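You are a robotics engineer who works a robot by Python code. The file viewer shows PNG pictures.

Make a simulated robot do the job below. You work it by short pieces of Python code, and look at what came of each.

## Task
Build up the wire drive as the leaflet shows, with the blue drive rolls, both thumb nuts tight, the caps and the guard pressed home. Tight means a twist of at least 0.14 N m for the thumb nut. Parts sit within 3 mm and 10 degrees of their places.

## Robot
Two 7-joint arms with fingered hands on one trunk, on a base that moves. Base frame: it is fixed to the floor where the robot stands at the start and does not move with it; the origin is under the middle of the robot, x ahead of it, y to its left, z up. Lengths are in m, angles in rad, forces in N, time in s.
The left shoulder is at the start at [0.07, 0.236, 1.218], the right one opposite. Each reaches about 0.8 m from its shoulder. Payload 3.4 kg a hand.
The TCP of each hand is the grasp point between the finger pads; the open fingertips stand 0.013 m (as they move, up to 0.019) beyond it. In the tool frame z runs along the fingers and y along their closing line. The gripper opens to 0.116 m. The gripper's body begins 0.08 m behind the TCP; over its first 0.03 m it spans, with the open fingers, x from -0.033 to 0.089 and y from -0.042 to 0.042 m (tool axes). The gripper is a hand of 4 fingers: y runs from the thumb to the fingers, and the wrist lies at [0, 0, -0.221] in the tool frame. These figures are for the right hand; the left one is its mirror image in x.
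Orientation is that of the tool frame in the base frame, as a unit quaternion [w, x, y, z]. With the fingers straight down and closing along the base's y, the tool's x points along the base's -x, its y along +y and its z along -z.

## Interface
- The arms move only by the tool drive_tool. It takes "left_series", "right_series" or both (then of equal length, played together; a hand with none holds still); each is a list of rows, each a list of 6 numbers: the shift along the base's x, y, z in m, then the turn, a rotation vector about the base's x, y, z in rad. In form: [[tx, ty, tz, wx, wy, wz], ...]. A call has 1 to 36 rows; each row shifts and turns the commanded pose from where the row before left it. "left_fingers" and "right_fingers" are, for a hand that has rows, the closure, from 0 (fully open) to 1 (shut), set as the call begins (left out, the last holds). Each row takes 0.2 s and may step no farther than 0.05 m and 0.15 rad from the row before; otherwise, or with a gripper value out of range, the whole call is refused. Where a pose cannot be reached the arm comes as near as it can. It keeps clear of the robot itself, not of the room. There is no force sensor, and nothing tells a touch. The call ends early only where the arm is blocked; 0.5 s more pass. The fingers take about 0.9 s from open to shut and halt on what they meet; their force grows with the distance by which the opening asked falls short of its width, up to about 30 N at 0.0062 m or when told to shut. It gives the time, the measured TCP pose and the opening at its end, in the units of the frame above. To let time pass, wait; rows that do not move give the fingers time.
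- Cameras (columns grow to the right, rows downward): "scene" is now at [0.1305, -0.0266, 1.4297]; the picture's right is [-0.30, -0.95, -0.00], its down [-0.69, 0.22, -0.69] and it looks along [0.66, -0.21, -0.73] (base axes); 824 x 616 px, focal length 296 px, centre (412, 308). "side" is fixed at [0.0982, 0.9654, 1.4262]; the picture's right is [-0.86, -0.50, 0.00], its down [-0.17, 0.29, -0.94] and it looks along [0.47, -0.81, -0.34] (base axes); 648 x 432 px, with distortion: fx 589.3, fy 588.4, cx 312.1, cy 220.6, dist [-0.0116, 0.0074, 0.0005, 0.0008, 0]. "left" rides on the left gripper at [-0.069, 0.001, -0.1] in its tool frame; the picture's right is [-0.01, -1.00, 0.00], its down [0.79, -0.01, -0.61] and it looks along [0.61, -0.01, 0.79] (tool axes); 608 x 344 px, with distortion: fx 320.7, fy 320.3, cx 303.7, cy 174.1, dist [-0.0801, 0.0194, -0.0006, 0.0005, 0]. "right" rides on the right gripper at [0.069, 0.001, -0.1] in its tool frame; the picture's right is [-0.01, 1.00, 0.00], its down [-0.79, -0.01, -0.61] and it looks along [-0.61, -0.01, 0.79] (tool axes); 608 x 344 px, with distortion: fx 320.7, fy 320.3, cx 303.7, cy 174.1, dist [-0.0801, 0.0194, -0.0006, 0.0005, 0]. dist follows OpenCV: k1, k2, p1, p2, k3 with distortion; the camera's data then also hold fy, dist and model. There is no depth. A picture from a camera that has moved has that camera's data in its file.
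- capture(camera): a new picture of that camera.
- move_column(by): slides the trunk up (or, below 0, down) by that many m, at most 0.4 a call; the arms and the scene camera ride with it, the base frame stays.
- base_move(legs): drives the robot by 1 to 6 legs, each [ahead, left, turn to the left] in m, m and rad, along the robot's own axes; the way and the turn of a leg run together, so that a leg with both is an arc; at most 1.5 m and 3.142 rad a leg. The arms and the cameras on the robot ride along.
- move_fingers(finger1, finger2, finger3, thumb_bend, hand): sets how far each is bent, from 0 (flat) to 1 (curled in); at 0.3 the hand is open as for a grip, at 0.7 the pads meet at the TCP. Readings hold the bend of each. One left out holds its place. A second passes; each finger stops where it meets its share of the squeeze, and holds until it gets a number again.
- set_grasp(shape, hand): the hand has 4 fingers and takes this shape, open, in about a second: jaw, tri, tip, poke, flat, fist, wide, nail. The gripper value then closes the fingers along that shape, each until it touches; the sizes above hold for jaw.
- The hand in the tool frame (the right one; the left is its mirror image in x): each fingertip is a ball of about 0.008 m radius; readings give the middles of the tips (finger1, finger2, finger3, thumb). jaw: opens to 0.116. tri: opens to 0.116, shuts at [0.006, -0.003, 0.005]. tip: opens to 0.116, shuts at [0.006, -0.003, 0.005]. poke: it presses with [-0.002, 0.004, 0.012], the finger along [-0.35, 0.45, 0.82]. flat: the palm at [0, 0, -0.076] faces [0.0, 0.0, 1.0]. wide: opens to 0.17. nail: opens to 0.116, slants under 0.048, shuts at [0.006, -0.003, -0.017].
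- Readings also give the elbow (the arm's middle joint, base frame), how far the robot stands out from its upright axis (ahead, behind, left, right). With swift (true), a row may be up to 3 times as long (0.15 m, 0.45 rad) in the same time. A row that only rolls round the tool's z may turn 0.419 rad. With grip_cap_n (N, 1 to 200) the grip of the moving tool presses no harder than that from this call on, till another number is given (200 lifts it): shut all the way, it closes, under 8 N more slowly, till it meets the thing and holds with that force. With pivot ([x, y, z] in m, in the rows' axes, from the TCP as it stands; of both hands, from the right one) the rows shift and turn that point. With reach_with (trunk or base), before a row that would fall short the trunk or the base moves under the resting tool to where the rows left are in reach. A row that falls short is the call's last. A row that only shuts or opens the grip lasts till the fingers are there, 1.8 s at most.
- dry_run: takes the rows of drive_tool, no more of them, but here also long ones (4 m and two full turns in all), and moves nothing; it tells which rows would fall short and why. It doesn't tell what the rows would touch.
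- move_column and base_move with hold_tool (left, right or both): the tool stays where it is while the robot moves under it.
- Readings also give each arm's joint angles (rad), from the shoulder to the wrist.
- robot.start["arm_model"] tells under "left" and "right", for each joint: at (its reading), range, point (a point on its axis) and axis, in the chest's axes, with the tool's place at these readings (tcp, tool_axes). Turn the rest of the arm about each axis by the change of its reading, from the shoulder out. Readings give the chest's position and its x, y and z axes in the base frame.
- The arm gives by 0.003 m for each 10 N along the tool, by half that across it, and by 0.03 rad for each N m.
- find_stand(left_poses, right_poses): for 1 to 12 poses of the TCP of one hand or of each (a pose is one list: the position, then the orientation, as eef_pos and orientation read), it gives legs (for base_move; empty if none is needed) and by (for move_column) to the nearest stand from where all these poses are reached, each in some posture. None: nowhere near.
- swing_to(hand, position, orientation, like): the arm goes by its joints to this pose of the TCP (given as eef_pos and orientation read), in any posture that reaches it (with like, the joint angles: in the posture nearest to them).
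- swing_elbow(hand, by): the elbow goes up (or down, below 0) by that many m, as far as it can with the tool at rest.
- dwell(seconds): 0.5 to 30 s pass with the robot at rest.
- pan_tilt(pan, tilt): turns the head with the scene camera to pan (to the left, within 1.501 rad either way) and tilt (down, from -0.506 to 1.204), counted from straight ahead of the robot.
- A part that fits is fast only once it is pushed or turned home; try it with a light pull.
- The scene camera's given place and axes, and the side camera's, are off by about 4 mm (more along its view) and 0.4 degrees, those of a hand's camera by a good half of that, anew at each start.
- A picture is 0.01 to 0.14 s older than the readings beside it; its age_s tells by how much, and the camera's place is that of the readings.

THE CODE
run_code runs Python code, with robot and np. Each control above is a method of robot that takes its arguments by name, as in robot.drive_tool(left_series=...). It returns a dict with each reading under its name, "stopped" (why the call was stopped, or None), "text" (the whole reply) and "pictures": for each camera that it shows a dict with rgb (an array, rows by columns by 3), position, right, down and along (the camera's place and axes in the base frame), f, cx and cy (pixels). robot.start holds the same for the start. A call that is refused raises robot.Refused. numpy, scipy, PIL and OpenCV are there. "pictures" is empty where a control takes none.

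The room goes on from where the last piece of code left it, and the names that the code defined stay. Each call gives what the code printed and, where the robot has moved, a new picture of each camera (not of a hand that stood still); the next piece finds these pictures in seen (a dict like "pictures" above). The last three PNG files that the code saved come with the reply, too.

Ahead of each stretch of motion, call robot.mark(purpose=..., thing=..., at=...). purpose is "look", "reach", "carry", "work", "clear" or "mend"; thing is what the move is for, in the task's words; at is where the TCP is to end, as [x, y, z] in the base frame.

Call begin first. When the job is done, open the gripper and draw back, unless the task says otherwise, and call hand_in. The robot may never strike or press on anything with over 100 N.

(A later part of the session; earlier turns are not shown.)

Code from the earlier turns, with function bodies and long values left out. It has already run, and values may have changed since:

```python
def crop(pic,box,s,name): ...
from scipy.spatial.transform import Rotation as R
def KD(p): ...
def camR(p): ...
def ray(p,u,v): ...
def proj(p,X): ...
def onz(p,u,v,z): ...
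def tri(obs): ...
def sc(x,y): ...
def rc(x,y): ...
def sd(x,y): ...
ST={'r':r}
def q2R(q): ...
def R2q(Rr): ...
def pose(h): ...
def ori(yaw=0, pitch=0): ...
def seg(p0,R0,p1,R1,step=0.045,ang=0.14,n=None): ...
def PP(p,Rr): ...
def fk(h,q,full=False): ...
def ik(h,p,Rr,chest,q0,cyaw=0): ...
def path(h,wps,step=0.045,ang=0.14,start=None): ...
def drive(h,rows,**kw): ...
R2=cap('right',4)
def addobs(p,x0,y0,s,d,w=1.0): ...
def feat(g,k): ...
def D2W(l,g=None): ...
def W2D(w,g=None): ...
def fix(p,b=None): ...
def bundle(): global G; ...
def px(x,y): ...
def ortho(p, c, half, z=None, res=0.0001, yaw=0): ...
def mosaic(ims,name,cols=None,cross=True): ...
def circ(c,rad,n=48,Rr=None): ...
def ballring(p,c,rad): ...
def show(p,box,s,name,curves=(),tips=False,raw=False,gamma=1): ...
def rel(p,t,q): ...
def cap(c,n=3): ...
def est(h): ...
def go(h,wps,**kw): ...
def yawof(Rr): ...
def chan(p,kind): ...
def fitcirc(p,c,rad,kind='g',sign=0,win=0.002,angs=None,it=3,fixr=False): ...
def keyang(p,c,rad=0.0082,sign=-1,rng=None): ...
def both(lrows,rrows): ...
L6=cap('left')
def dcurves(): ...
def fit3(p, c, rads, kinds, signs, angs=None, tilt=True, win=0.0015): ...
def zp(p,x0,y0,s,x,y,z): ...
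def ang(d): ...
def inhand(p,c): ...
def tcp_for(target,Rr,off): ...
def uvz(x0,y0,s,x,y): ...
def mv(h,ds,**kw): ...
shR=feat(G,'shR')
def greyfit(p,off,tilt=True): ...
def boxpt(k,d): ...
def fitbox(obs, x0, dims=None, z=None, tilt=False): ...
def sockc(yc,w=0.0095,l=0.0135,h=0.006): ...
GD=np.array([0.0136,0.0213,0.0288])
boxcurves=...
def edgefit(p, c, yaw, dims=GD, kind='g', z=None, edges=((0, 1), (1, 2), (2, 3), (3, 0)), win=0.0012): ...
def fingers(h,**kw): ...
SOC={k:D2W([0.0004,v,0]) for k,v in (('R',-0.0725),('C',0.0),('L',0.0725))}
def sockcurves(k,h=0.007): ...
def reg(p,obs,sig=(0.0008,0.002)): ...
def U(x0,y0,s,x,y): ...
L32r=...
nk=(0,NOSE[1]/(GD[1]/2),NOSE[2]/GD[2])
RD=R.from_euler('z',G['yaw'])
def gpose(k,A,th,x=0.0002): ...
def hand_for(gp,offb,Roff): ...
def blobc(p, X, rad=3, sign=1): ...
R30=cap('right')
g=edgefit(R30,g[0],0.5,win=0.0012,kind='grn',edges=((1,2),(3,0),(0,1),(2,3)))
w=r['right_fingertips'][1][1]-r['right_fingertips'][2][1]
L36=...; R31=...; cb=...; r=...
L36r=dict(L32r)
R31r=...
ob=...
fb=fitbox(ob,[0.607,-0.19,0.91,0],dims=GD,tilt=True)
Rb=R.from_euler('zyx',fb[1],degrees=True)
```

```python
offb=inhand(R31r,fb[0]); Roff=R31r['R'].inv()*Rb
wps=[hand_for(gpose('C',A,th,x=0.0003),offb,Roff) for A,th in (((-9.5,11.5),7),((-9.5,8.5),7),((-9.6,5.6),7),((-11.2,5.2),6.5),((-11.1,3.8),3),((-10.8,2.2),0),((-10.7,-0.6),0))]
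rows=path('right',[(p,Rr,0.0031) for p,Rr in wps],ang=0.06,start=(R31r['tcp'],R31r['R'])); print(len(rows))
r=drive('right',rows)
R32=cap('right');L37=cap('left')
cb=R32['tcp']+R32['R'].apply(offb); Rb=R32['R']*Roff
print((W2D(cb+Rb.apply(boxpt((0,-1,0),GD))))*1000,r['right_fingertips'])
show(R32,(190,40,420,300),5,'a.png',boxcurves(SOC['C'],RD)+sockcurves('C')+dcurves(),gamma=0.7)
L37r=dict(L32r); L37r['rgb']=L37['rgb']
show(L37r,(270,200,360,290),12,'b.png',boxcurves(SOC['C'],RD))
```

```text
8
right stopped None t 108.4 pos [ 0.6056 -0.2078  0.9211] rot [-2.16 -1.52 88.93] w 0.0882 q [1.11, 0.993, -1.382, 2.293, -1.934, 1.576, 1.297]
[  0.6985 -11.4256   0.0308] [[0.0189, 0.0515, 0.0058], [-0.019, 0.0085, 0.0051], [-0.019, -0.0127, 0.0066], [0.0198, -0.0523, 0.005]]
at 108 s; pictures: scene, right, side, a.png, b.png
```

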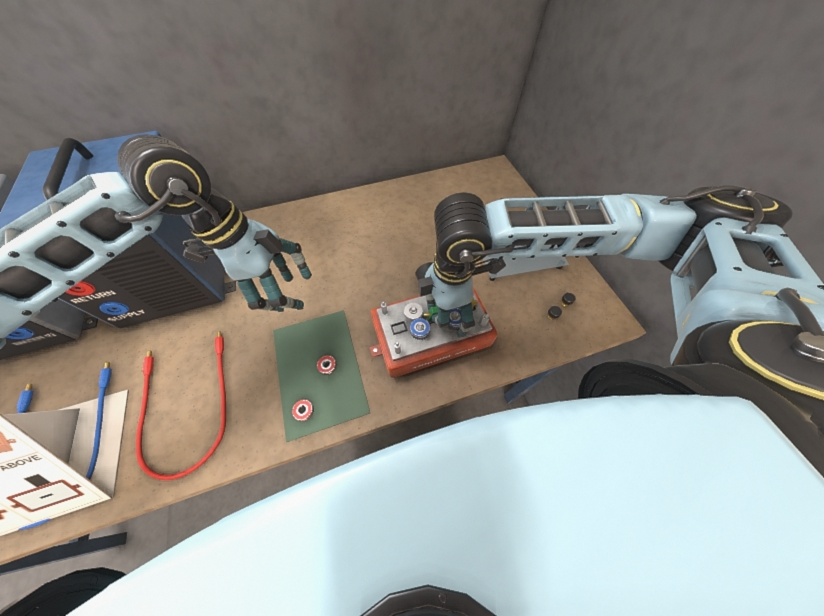

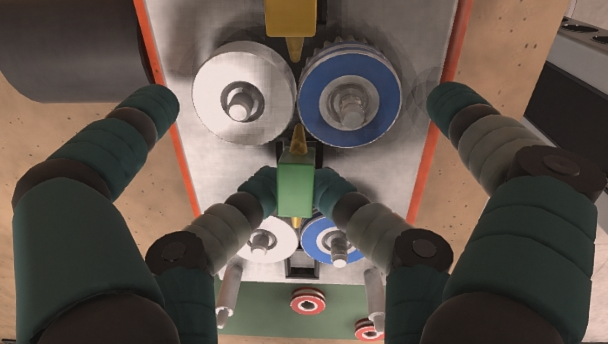

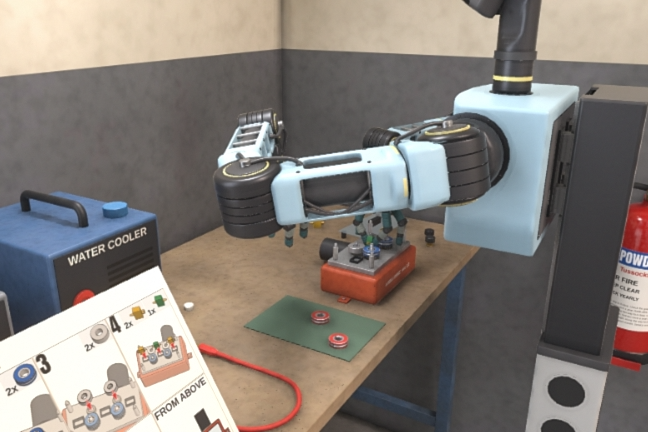

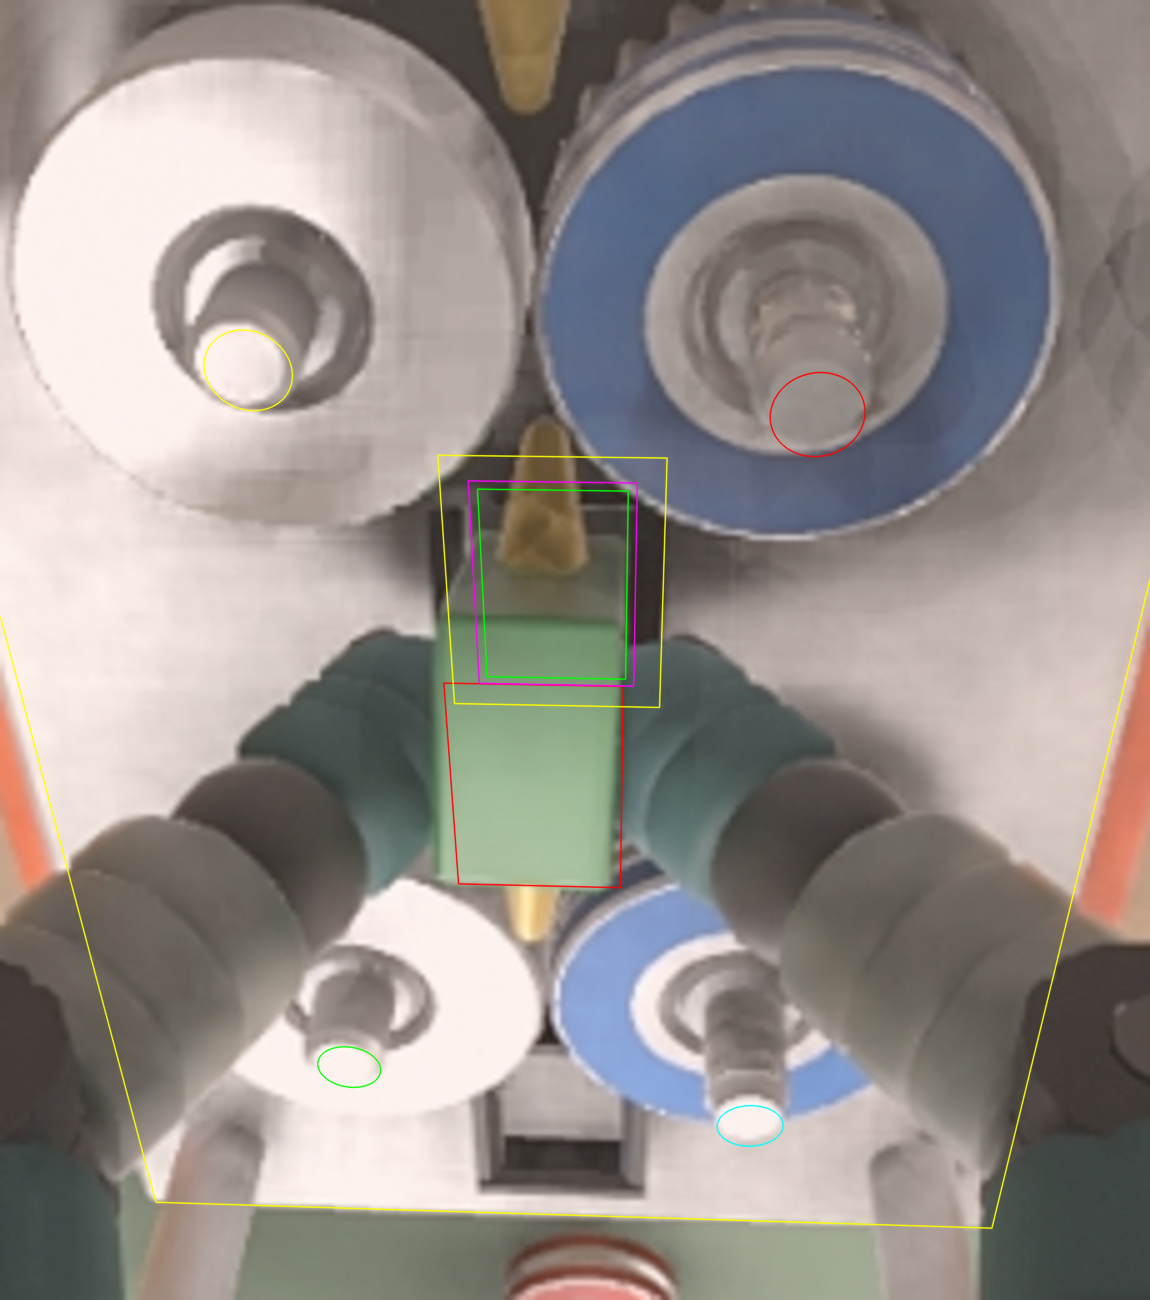

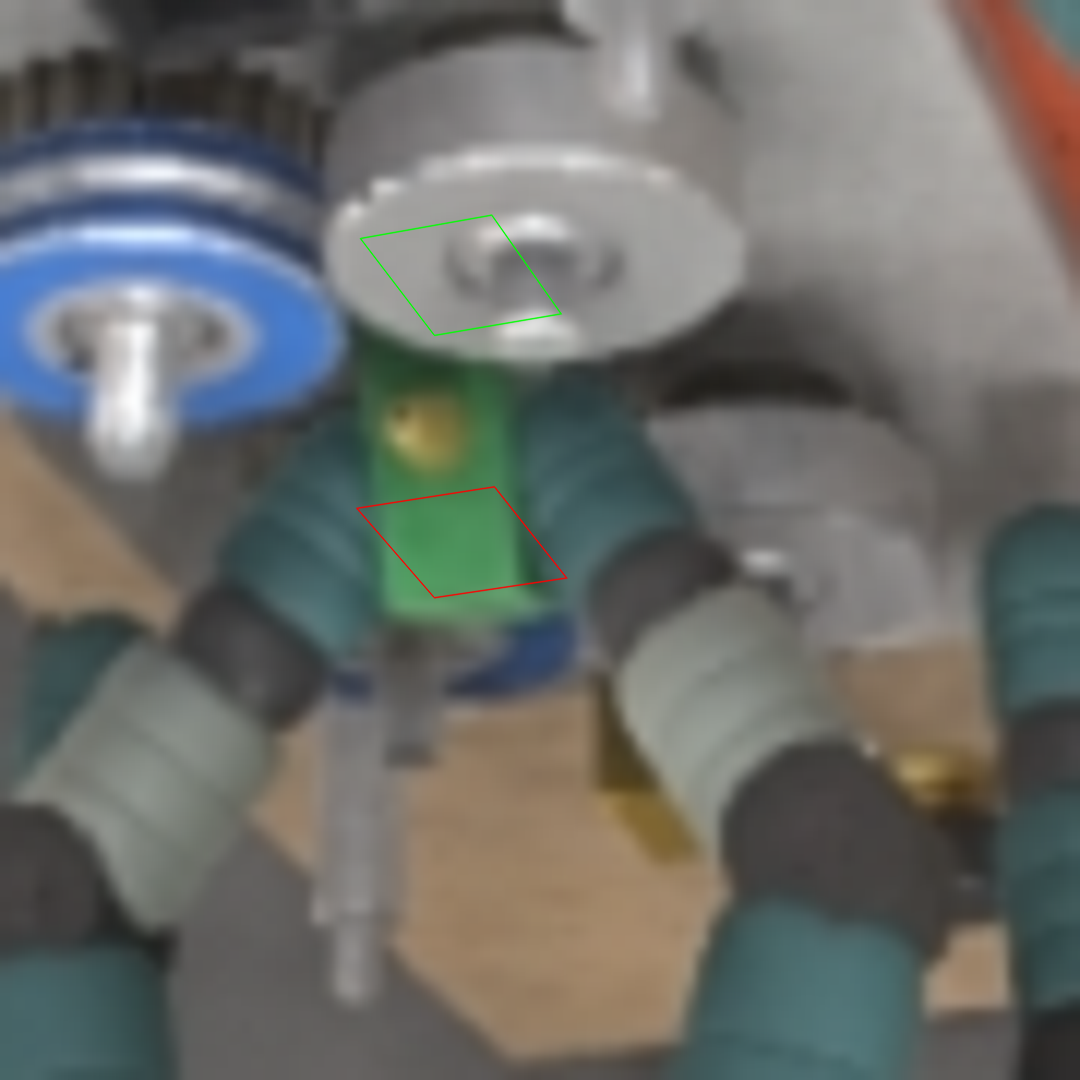

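```python
R32r=reg(R32,[(feat(G,'shR'),U(190,40,5,815,412)),(feat(G,'piR'),U(190,40,5,246,367)),(feat(G,'shL'),U(190,40,5,750,1122)),(feat(G,'piL'),U(190,40,5,347,1065))])
show(R32,(262,112,334,236),10,'a.png',gamma=0.6)
```

```text
reg [-0.1345  0.1562  0.1433] [ 0.0215  0.014  -0.0111] [ 0.1 -0.1  0.   0.1 -0.3  0.2  0.2 -0.1]
at 108 s; pictures: a.png
```

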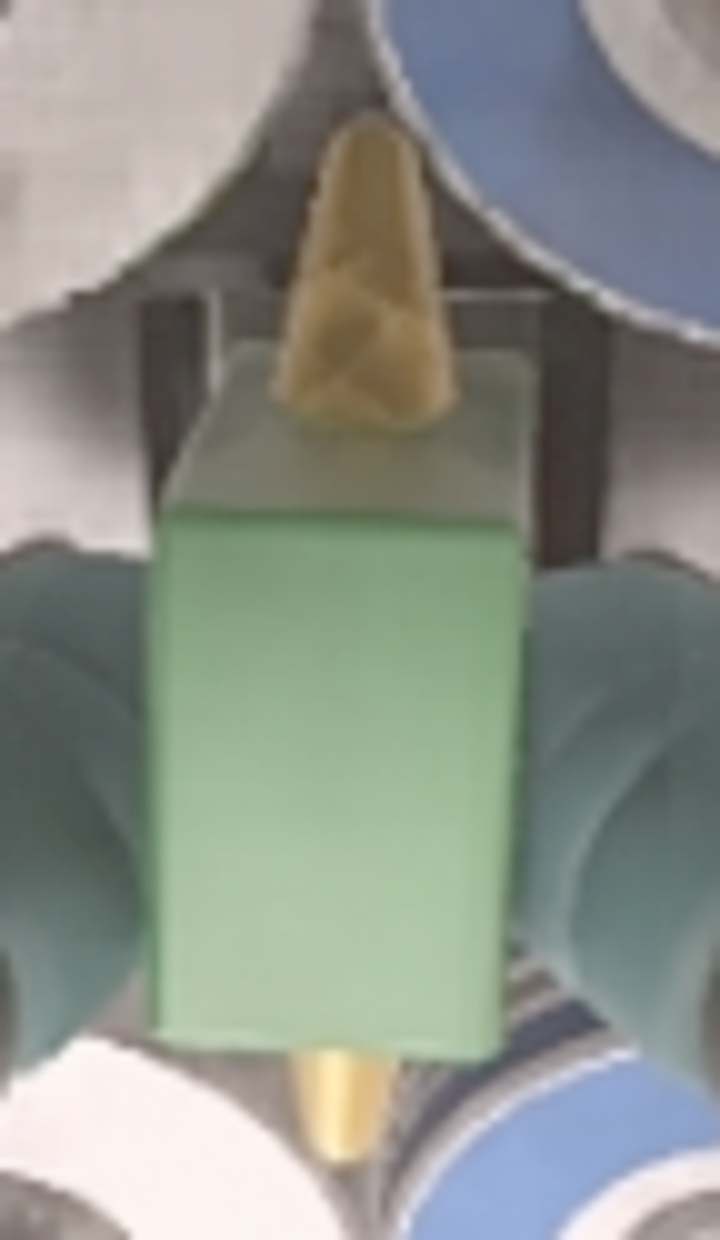

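```python
nk2=(0,-nk[1],nk[2])
ob=[(R32r,262,112,10,{(1,-1,0):(230,340),(-1,-1,0):(534,350),(1,-1,1):(157,514),(-1,-1,1):(527,528),(1,1,1):(153,1043),(-1,1,1):(506,1060),nk:(342,1150),nk2:(373,122)}),
    (L37r,270,200,12,{(-1,1,1):(387,604),(1,1,1):(522,588),nk:(404,415)})]
fb=fitbox(ob,[0.607,-0.19,0.90,0],dims=GD,tilt=True); print(fb)
Rb=R.from_euler('zyx',fb[1],degrees=True)
for k in ((0,1,0),(0,-1,0),(0,0,1),nk,nk2): print(np.round(k,1),(W2D(fb[0]+Rb.apply(boxpt(k,GD))))*1000)
pin=R32r['tcp']+R32r['R'].apply([-0.019,0,0.005]); print('pinch',W2D(pin)*1000,Rb.inv().apply(pin-fb[0])*1000)
for z in (0.006,0.007,0.008,0.009): print(z,W2D(zp(R32r,262,112,10,490,296,G['z']+z))*1000)
show(R32r,(262,112,334,236),10,'a.png',boxcurves(fb[0],Rb),gamma=0.6)
```

```text
(array([ 0.6094, -0.1869,  0.8996]), array([-2.4827, -0.608 , 18.8951]), array([0.0136, 0.0213, 0.0288]), 0.34692507565273595)
[0 1 0] [ 1.0535 13.1396  8.6009]
[ 0 -1  0] [ 0.4289 -7.002   1.7004]
[0 0 1] [ 0.5737 -6.2607 32.3972]
[0.  2.1 0.5] [ 1.3238 19.9211 25.9247]
[ 0.  -2.1  0.5] [ -0.0065 -22.9775  11.2276]
pinch [-1.697   1.132  21.6016] [-2.4455  3.4266 16.2052]
0.006 [ -4.6027 -12.1846   6.    ]
0.007 [ -4.6256 -12.7925   7.    ]
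0.008 [ -4.6486 -13.4003   8.    ]
0.009 [ -4.6715 -14.0081   9.    ]
at 108 s; pictures: a.png
```

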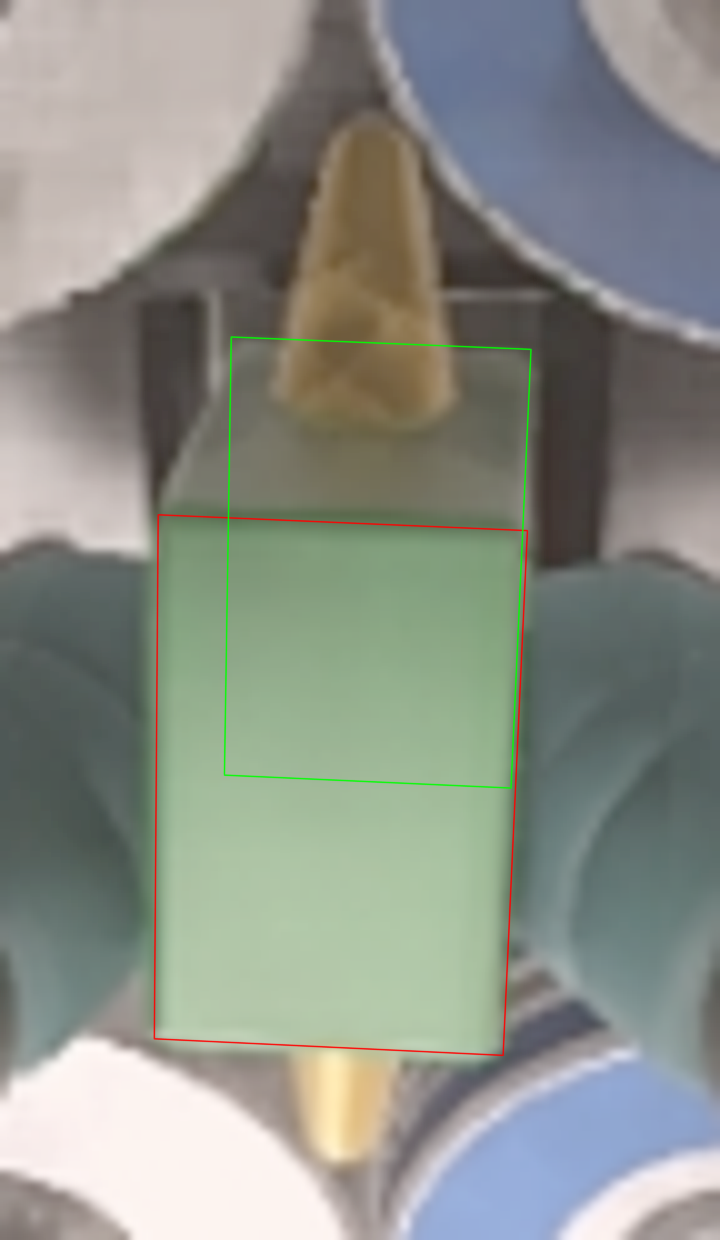

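```python
offb=inhand(R32r,fb[0]); Roff=R32r['R'].inv()*Rb
robot.mark(purpose="mend", thing="green wire guide", at=[float(x) for x in hand_for(gpose('C',(-10.65,0),0),offb,Roff)[0]])
wps=[hand_for(gpose('C',A,th,x=0.0003),offb,Roff) for A,th in (((-7.6,4.2),18.9),((-9.6,4.6),16),((-11.2,4.5),13))]
rows=path('right',[(p,Rr,0.004) for p,Rr in wps],ang=0.04,start=(R32r['tcp'],R32r['R'])); print(len(rows))
r=drive('right',rows)
R33=cap('right');L38=cap('left')
cb=R33['tcp']+R33['R'].apply(offb); Rb=R33['R']*Roff
print((W2D(cb+Rb.apply(boxpt((0,-1,0),GD))))*1000,r['right_fingertips'])
show(R33,(190,40,420,320),4.5,'a.png',boxcurves(cb,Rb)+sockcurves('C')+dcurves(),gamma=0.7)
show(R33,(262,112,334,236),10,'b.png',gamma=0.6)
```

```text
5
right stopped None t 110.0 pos [ 0.6062 -0.208   0.9259] rot [-6.76  2.94 90.86] w 0.0882 q [1.143, 0.913, -1.41, 2.272, -1.953, 1.689, 1.316]
[  0.617  -10.6165   5.0159] [[0.0189, 0.0515, 0.0058], [-0.019, 0.0085, 0.0051], [-0.019, -0.0127, 0.0066], [0.0198, -0.0523, 0.005]]
at 110 s; pictures: scene, right, side, a.png, b.png
```

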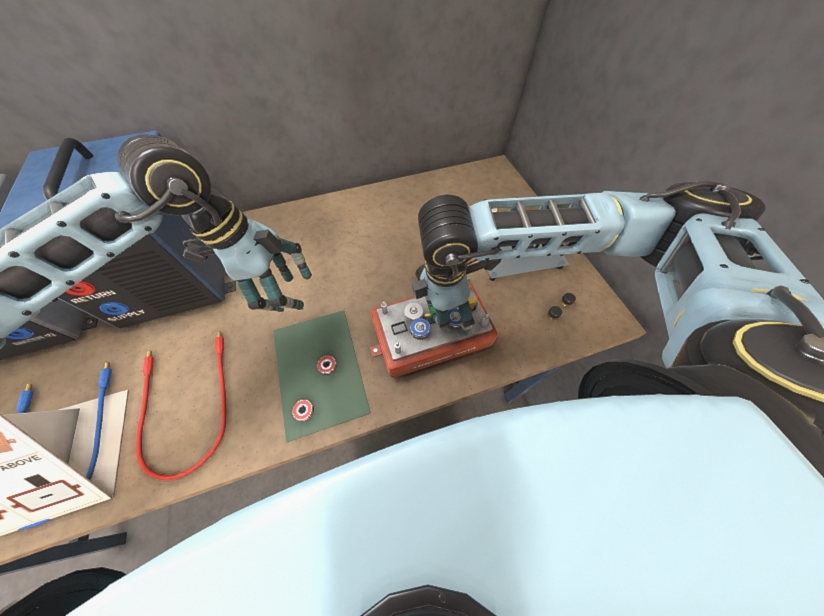

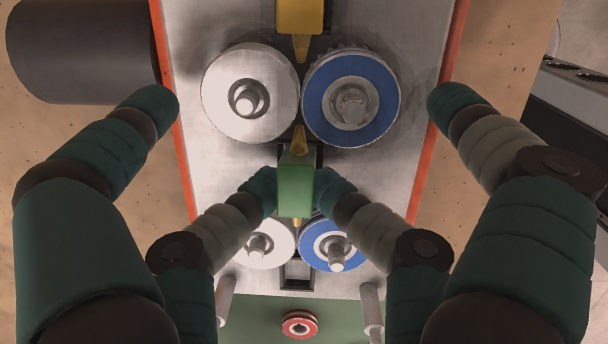

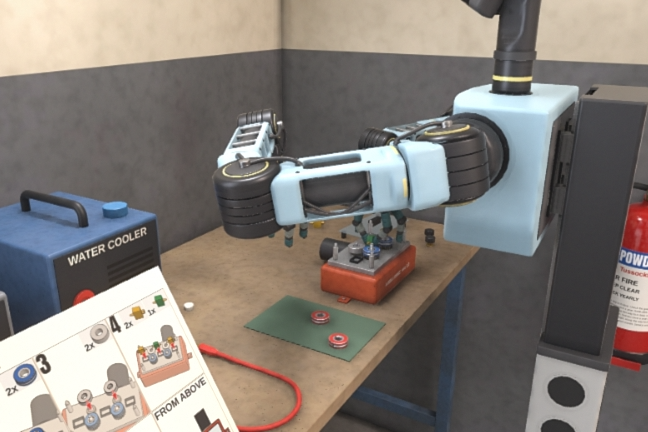

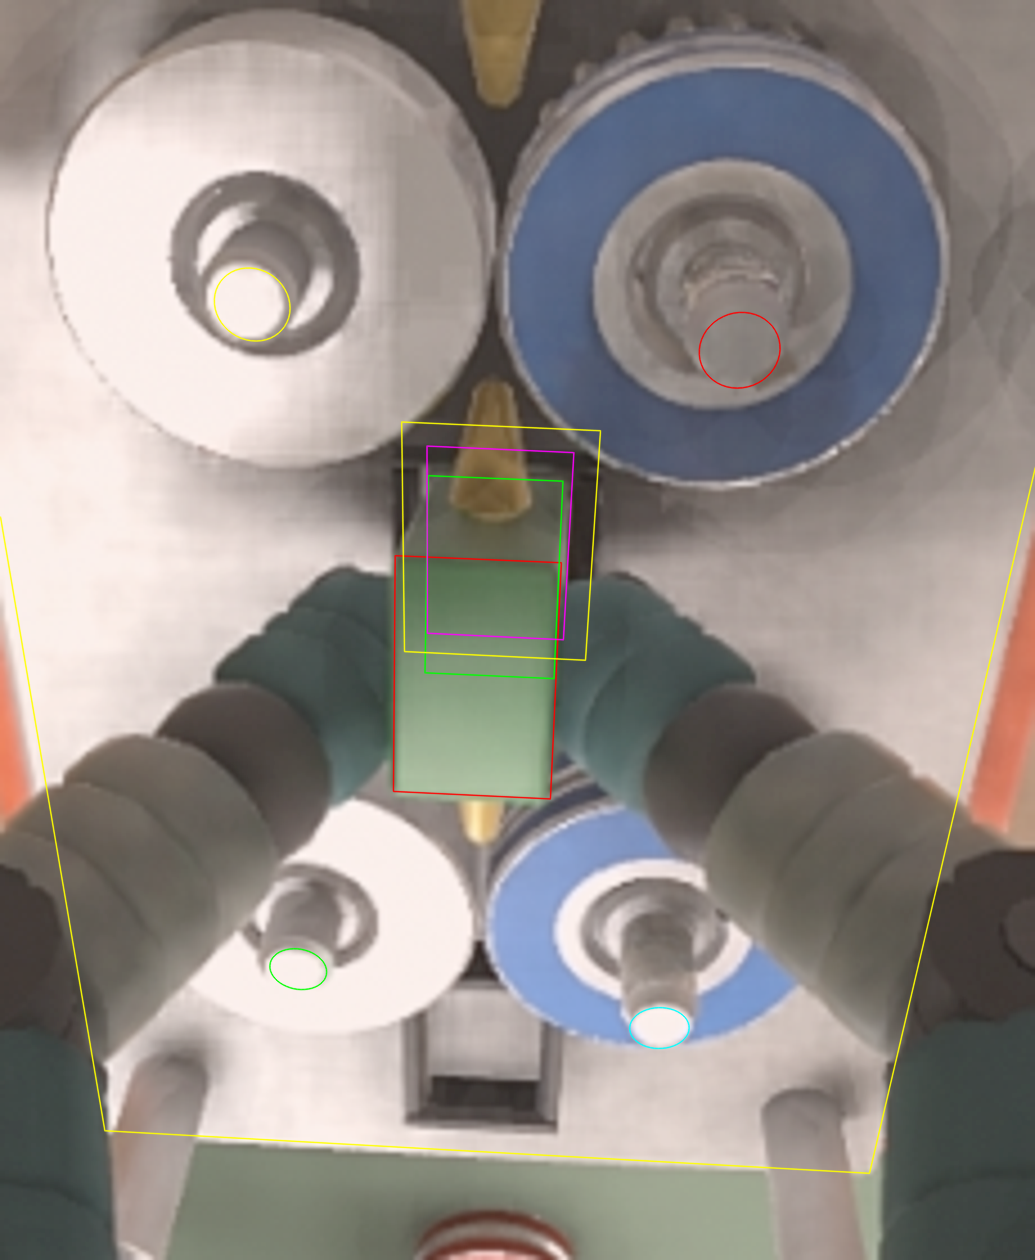

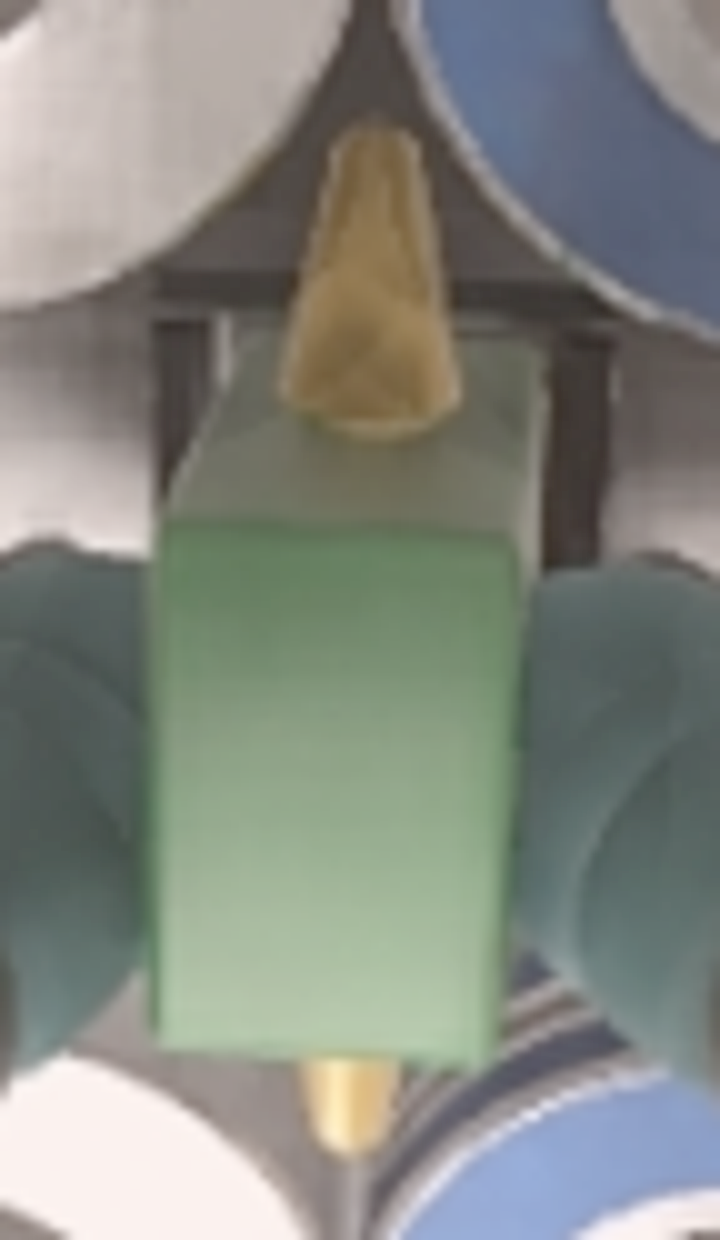

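```python
R33r=reg(R33,[(feat(G,'shR'),U(190,40,4.5,739,349)),(feat(G,'piR'),U(190,40,4.5,250,302)),(feat(G,'shL'),U(190,40,4.5,660,1026)),(feat(G,'piL'),U(190,40,4.5,298,968))])
ob=[(R33r,262,112,10,{(1,-1,0):(236,338),(-1,-1,0):(540,349),(1,-1,1):(158,520),(-1,-1,1):(523,536),(1,1,1):(155,1047),(-1,1,1):(502,1066),nk:(349,1143),nk2:(376,134)})]
fb=fitbox(ob,[0.607,-0.19,0.90,0],dims=GD,tilt=True); print(fb)
Rb=R.from_euler('zyx',fb[1],degrees=True)
for k in ((0,1,0),(0,-1,0),(0,0,1)): print(np.round(k,1),(W2D(fb[0]+Rb.apply(boxpt(k,GD))))*1000)
A_=W2D(fb[0]+Rb.apply(boxpt((0,-1,0),GD)))*1000
if abs(A_[1]+10.6)<1.2 and abs(A_[2]-5)<1.5:
    offb=inhand(R33r,fb[0]); Roff=R33r['R'].inv()*Rb
    wps=[hand_for(gpose('C',A,th,x=0.0003),offb,Roff) for A,th in (((-11.3,4.2),12),((-11.4,3.8),11.5),((-11.3,3.3),7),((-11.1,3.0),2.5),((-10.8,2.0),0),((-10.7,-0.6),0))]
    rows=path('right',[(p,Rr,0.002) for p,Rr in wps],ang=0.045,start=(R33r['tcp'],R33r['R'])); print(len(rows))
    r=drive('right',rows)
    R34=cap('right');L39=cap('left')
    cb=R34['tcp']+R34['R'].apply(offb); Rb=R34['R']*Roff
    print((W2D(cb+Rb.apply(boxpt((0,-1,0),GD))))*1000,r['right_fingertips'])
    show(R34,(190,40,420,320),4.5,'a.png',boxcurves(SOC['C'],RD)+sockcurves('C')+dcurves(),gamma=0.7)
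    L39r=dict(L32r); L39r['rgb']=L39['rgb']
    show(L39r,(270,200,360,290),12,'b.png',boxcurves(SOC['C'],RD))
```

```text
reg [-0.0818  0.1603 -0.0389] [ 0.0287  0.0069 -0.0297] [-0.  -0.2  0.2  0.1 -0.2  0.1 -0.  -0. ]
(array([ 0.6087, -0.1901,  0.902 ]), array([-0.4645,  0.6987, 12.4262]), array([0.0136, 0.0213, 0.0288]), 0.247470733079786)
[0 1 0] [ 0.073  10.1933  9.8833]
[ 0 -1  0] [  0.2083 -10.6078   5.3021]
[0 0 1] [ 0.5835 -6.3981 35.716 ]
9
right stopped None t 112.2 pos [ 0.6059 -0.2036  0.9203] rot [-17.02  11.9   89.7 ] w 0.0882 q [1.314, 0.714, -1.627, 2.19, -1.946, 1.819, 1.477]
[  0.4041 -11.3152  -1.3586] [[0.0189, 0.0515, 0.0058], [-0.019, 0.0085, 0.0051], [-0.019, -0.0127, 0.0066], [0.0198, -0.0523, 0.005]]
at 112 s; pictures: scene, right, side, a.png, b.png
```

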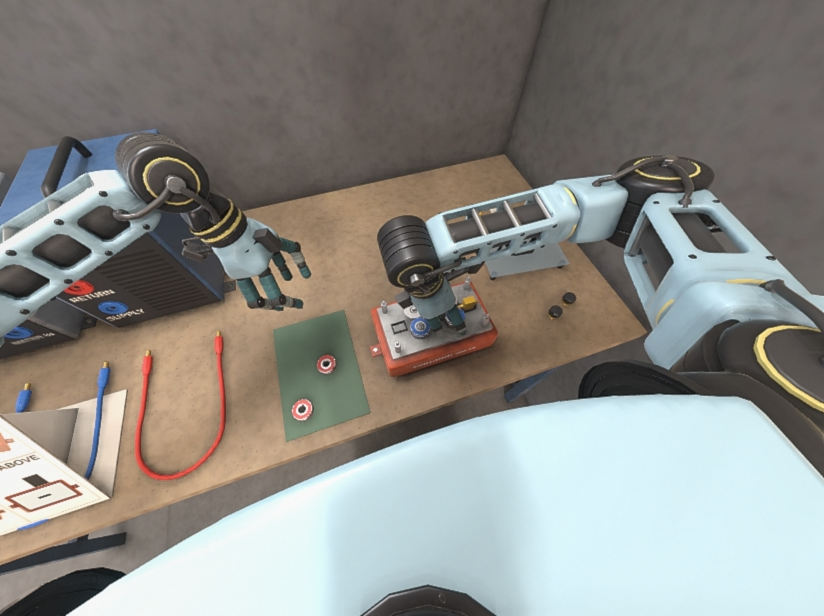

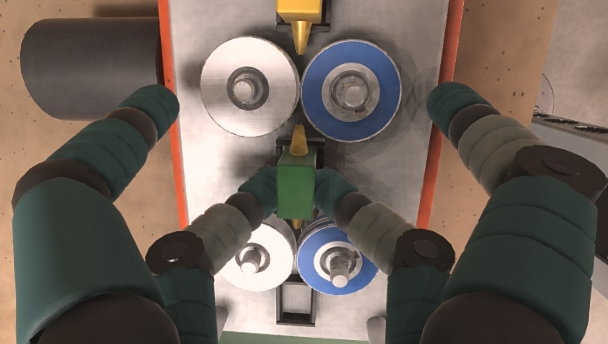

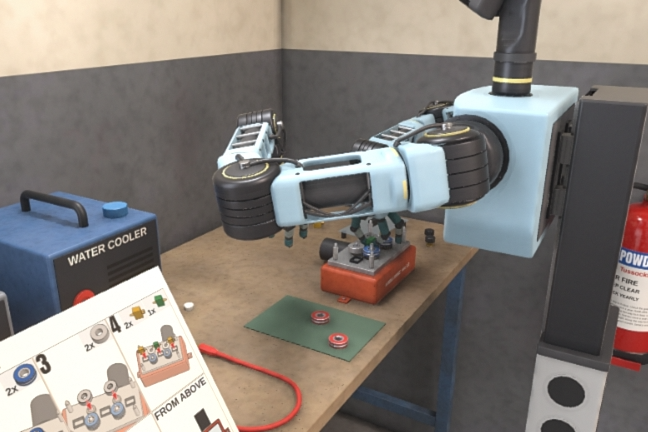

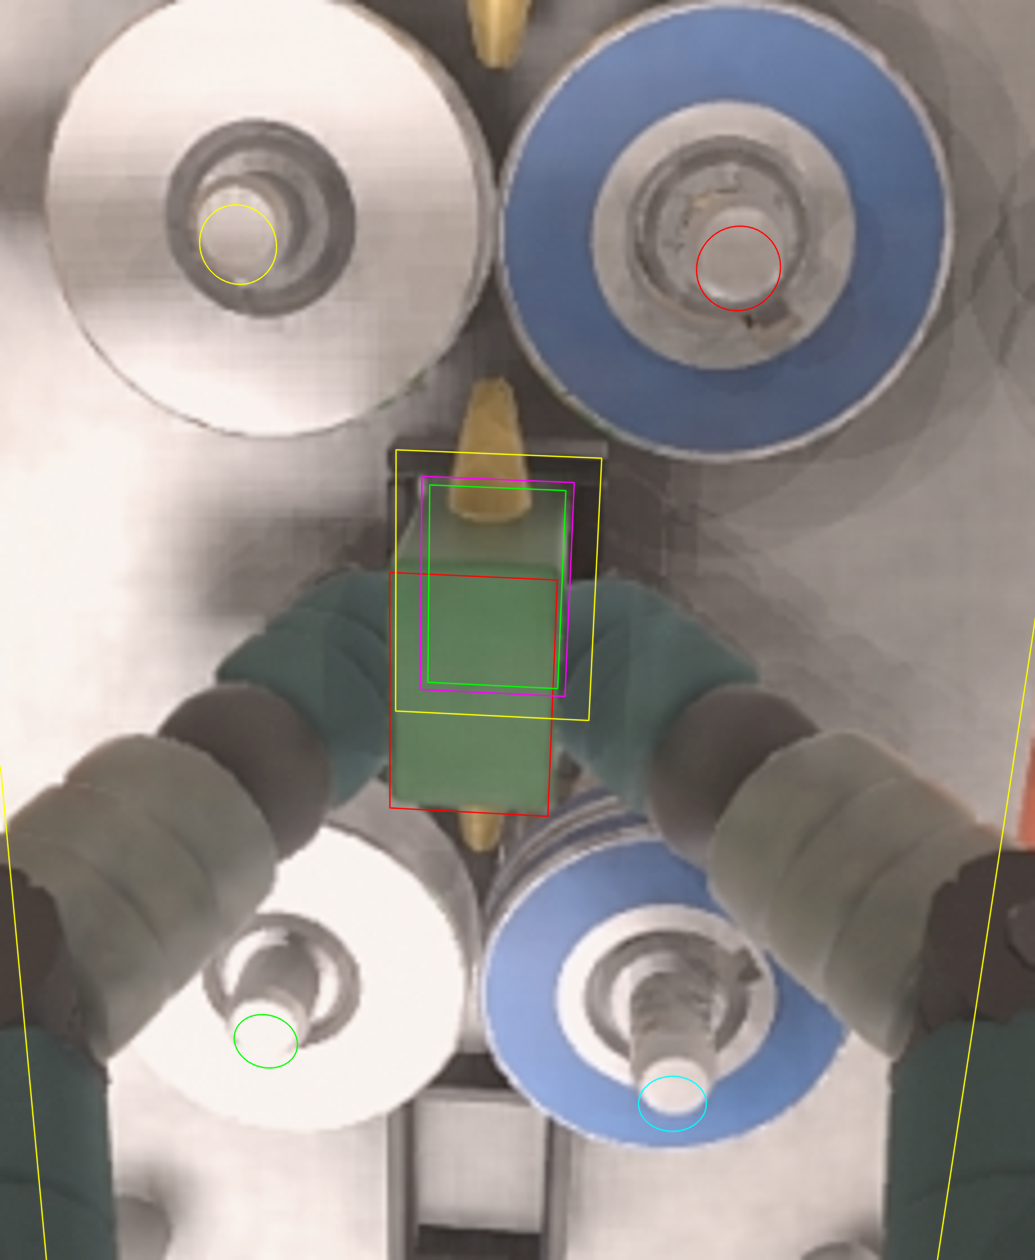

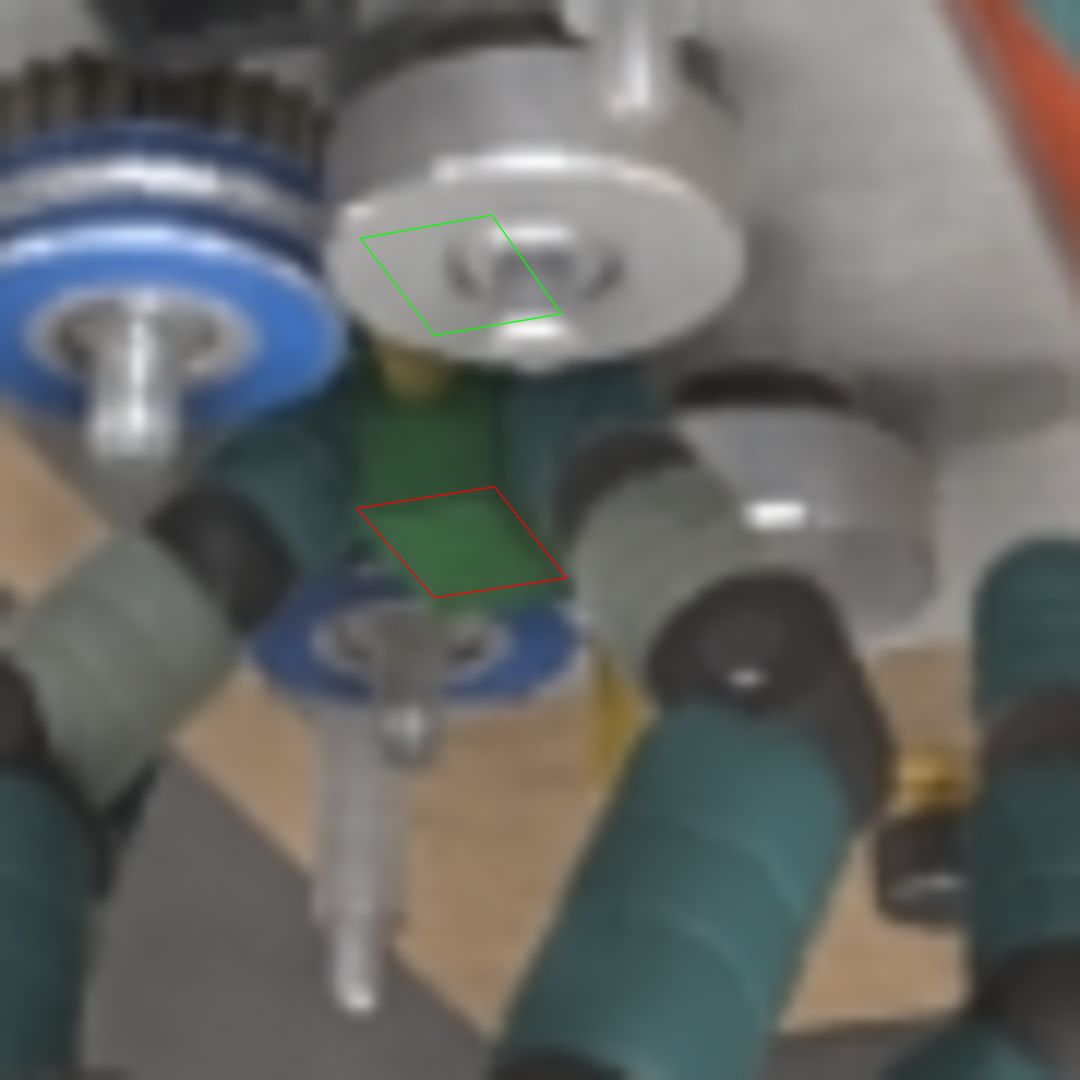

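```python
robot.mark(purpose="clear", thing="green wire guide", at=[0.606,-0.204,0.965])
r=fingers('right',finger2=0.60,finger3=0.60)
show(R2,(218,190,292,236),18,'a.png')
show(L6,(528,205,592,270),16,'b.png')
q=np.array(r['right_joint angles']); q[3]=0.035; T,pts=fk('right',q,True); print('max',np.linalg.norm(pts[5]-pts[1]))
for q4 in (0.3,0.5,0.7,0.9): q[3]=q4; T,pts=fk('right',q,True); print(q4,np.linalg.norm(pts[5]-pts[1]))
```

```text
right t 113.8 None bend [0.4, 0.6, 0.6, 0.4] [[0.0189, 0.0515, 0.0058], [-0.0185, 0.0215, 0.0051], [-0.0189, -0.0232, 0.005], [0.0198, -0.0523, 0.005]] [0.6057, -0.203, 0.9202]
max 0.577903822750262
0.3 0.579111669470688
0.5 0.573313367545915
0.7 0.5618026279426939
0.9 0.5446954680891672
at 114 s; pictures: scene, side, a.png, b.png
```

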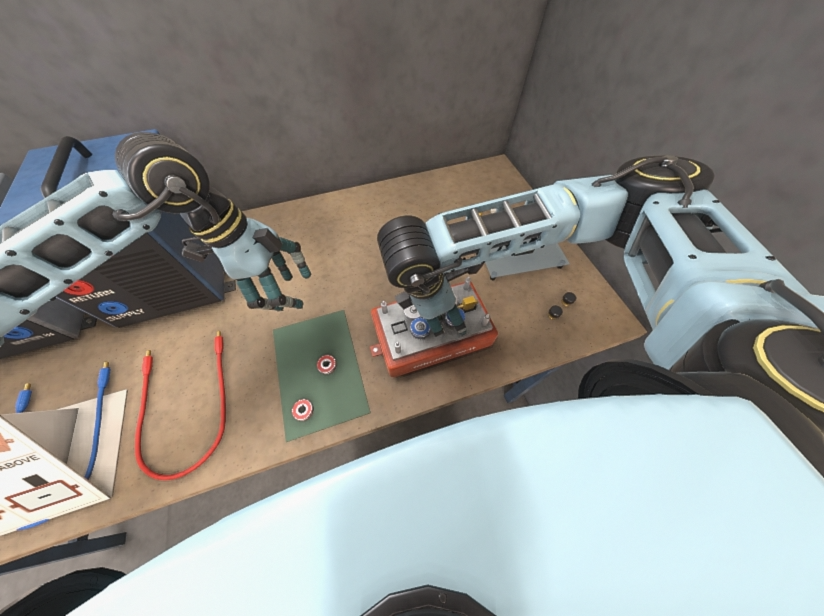

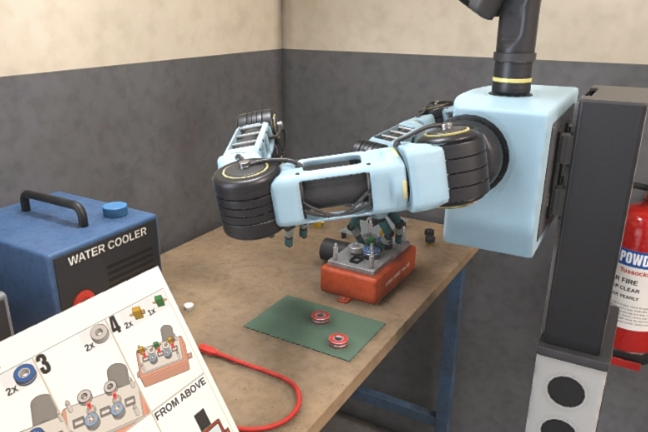

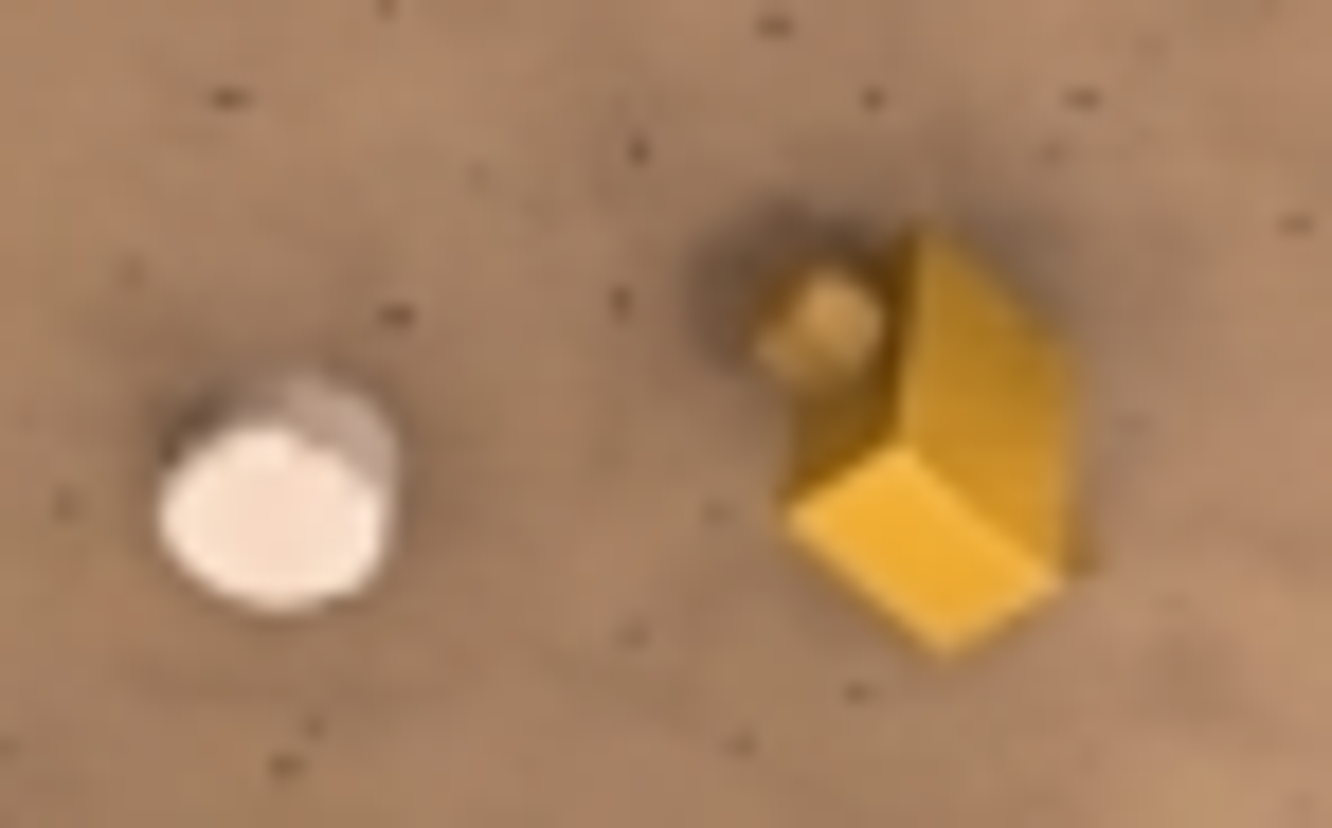

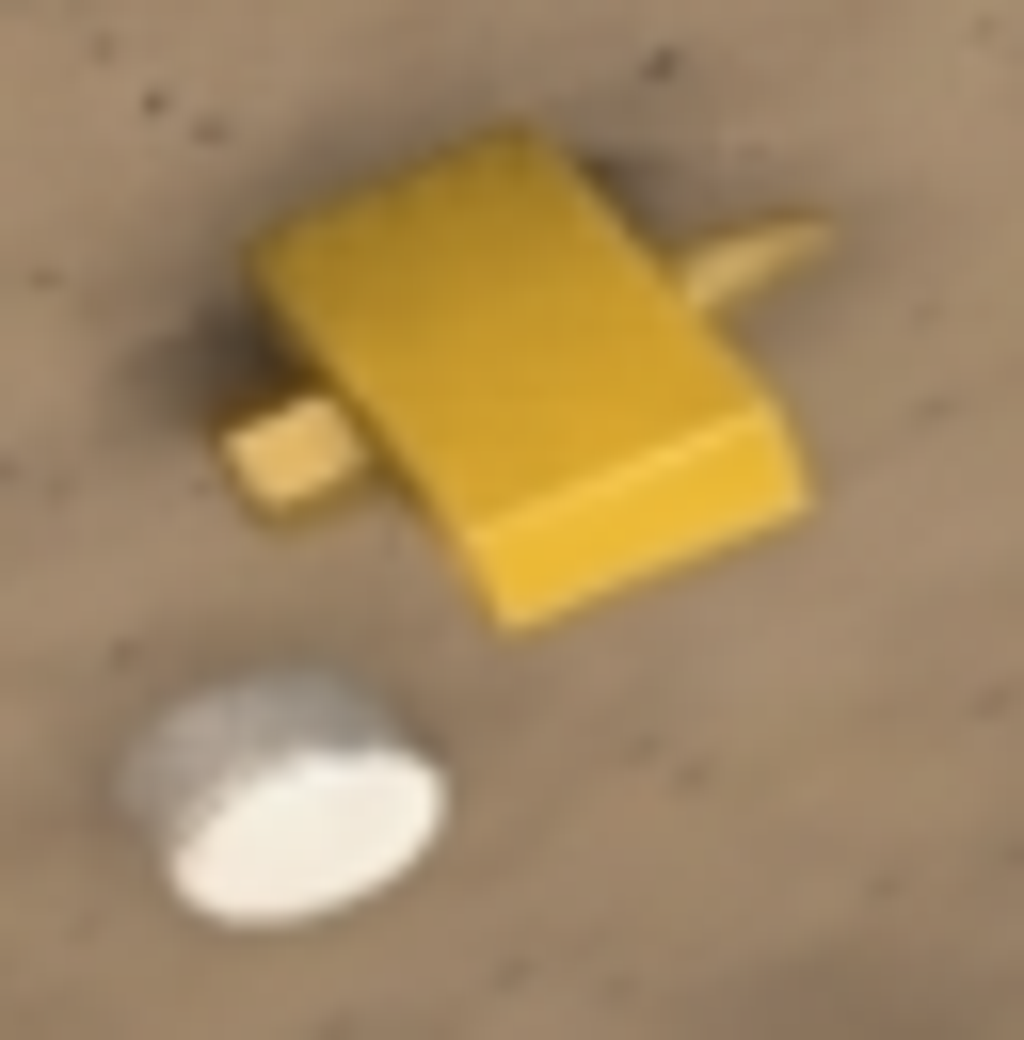

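```python
Y2o=[(R2,218,190,18,{(1,-1,1):(782,517),(-1,-1,1):(903,443),(-1,1,1):(1068,585),(1,1,1):(945,662),(-1,-1,0):(925,228)}),
     (L6,528,205,16,{(-1,-1,1):(470,540),(-1,1,1):(768,405),(1,1,1):(815,508),(1,-1,1):(510,640),(-1,-1,0):(248,248),(-1,1,0):(523,120),nk:(830,226)})]
Y2=fitbox(Y2o,[0.888,-0.434,0.822,-0.95],dims=GD); print(Y2)
capR=tri([(fix(R2),*uvz(218,190,18,273,518)),(fix(L6),*uvz(528,205,16,307,838))]); print(capR)
print('cap dia',np.linalg.norm(zp(R2,218,190,18,159,518,capR[0][2])-zp(R2,218,190,18,387,518,capR[0][2])))
def rori(cdir,tau):
    # right hand: camera toward compass direction cdir, fingers leaning tau toward the camera side
    return ori(cdir+180,-tau)
ch=np.array(r['chest position']); sh=ch+R.from_euler('z',0.0036*-1).apply([0.0671,-0.2345,0]); print(sh)
nd=Y2[1][0]+90
for tau in (15,20,25,30):
    Rg=rori(nd,tau); t=Y2[0]+[0,0,0.0235]-Rg.apply([-0.019,0,0.005]); w=t-Rg.apply([0,0,0.221])
    q,e=ik('right',t,Rg,ch,np.array([1.2,0.8,-1.3,0.8,-1.7,1.2,0.0])); print(tau,Rg.apply([0,0,1]),np.linalg.norm(w-sh),q,e)
```

```text
(array([ 0.89  , -0.432 ,  0.8225]), array([-51.2284,   0.    ,   0.    ]), array([0.0136, 0.0213, 0.0288]), 0.2666059480087991)
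(array([ 0.9067, -0.495 ,  0.8308]), [[0.0, 0.0], [-0.1, -0.0]])
cap dia 0.02115973366980542
[ 0.3194 -0.2745  1.2196]
15 [ 0.2018  0.1621 -0.9659] 0.5889660641049196 [ 1.2532  0.4209 -1.2326  0.2131 -1.6122  1.157  -2.541 ] 0.005925407577886954
20 [ 0.2667  0.2142 -0.9397] 0.5803114323490421 [ 1.2125  0.5007 -1.1855  0.3224 -1.5702  1.1292 -2.5501] 0.0006358481257724808
25 [ 0.3295  0.2647 -0.9063] 0.572887147093962 [ 1.1379  0.6264 -1.1399  0.53   -1.5322  1.0743 -2.511 ] 0.00021905113525343367
30 [ 0.3898  0.3131 -0.866 ] 0.5667990460089465 [ 1.0689  0.6985 -1.076   0.6382 -1.4883  1.0207 -2.5297] 0.0001674412954208732
at 114 s; pictures: none, as the robot has not moved
```

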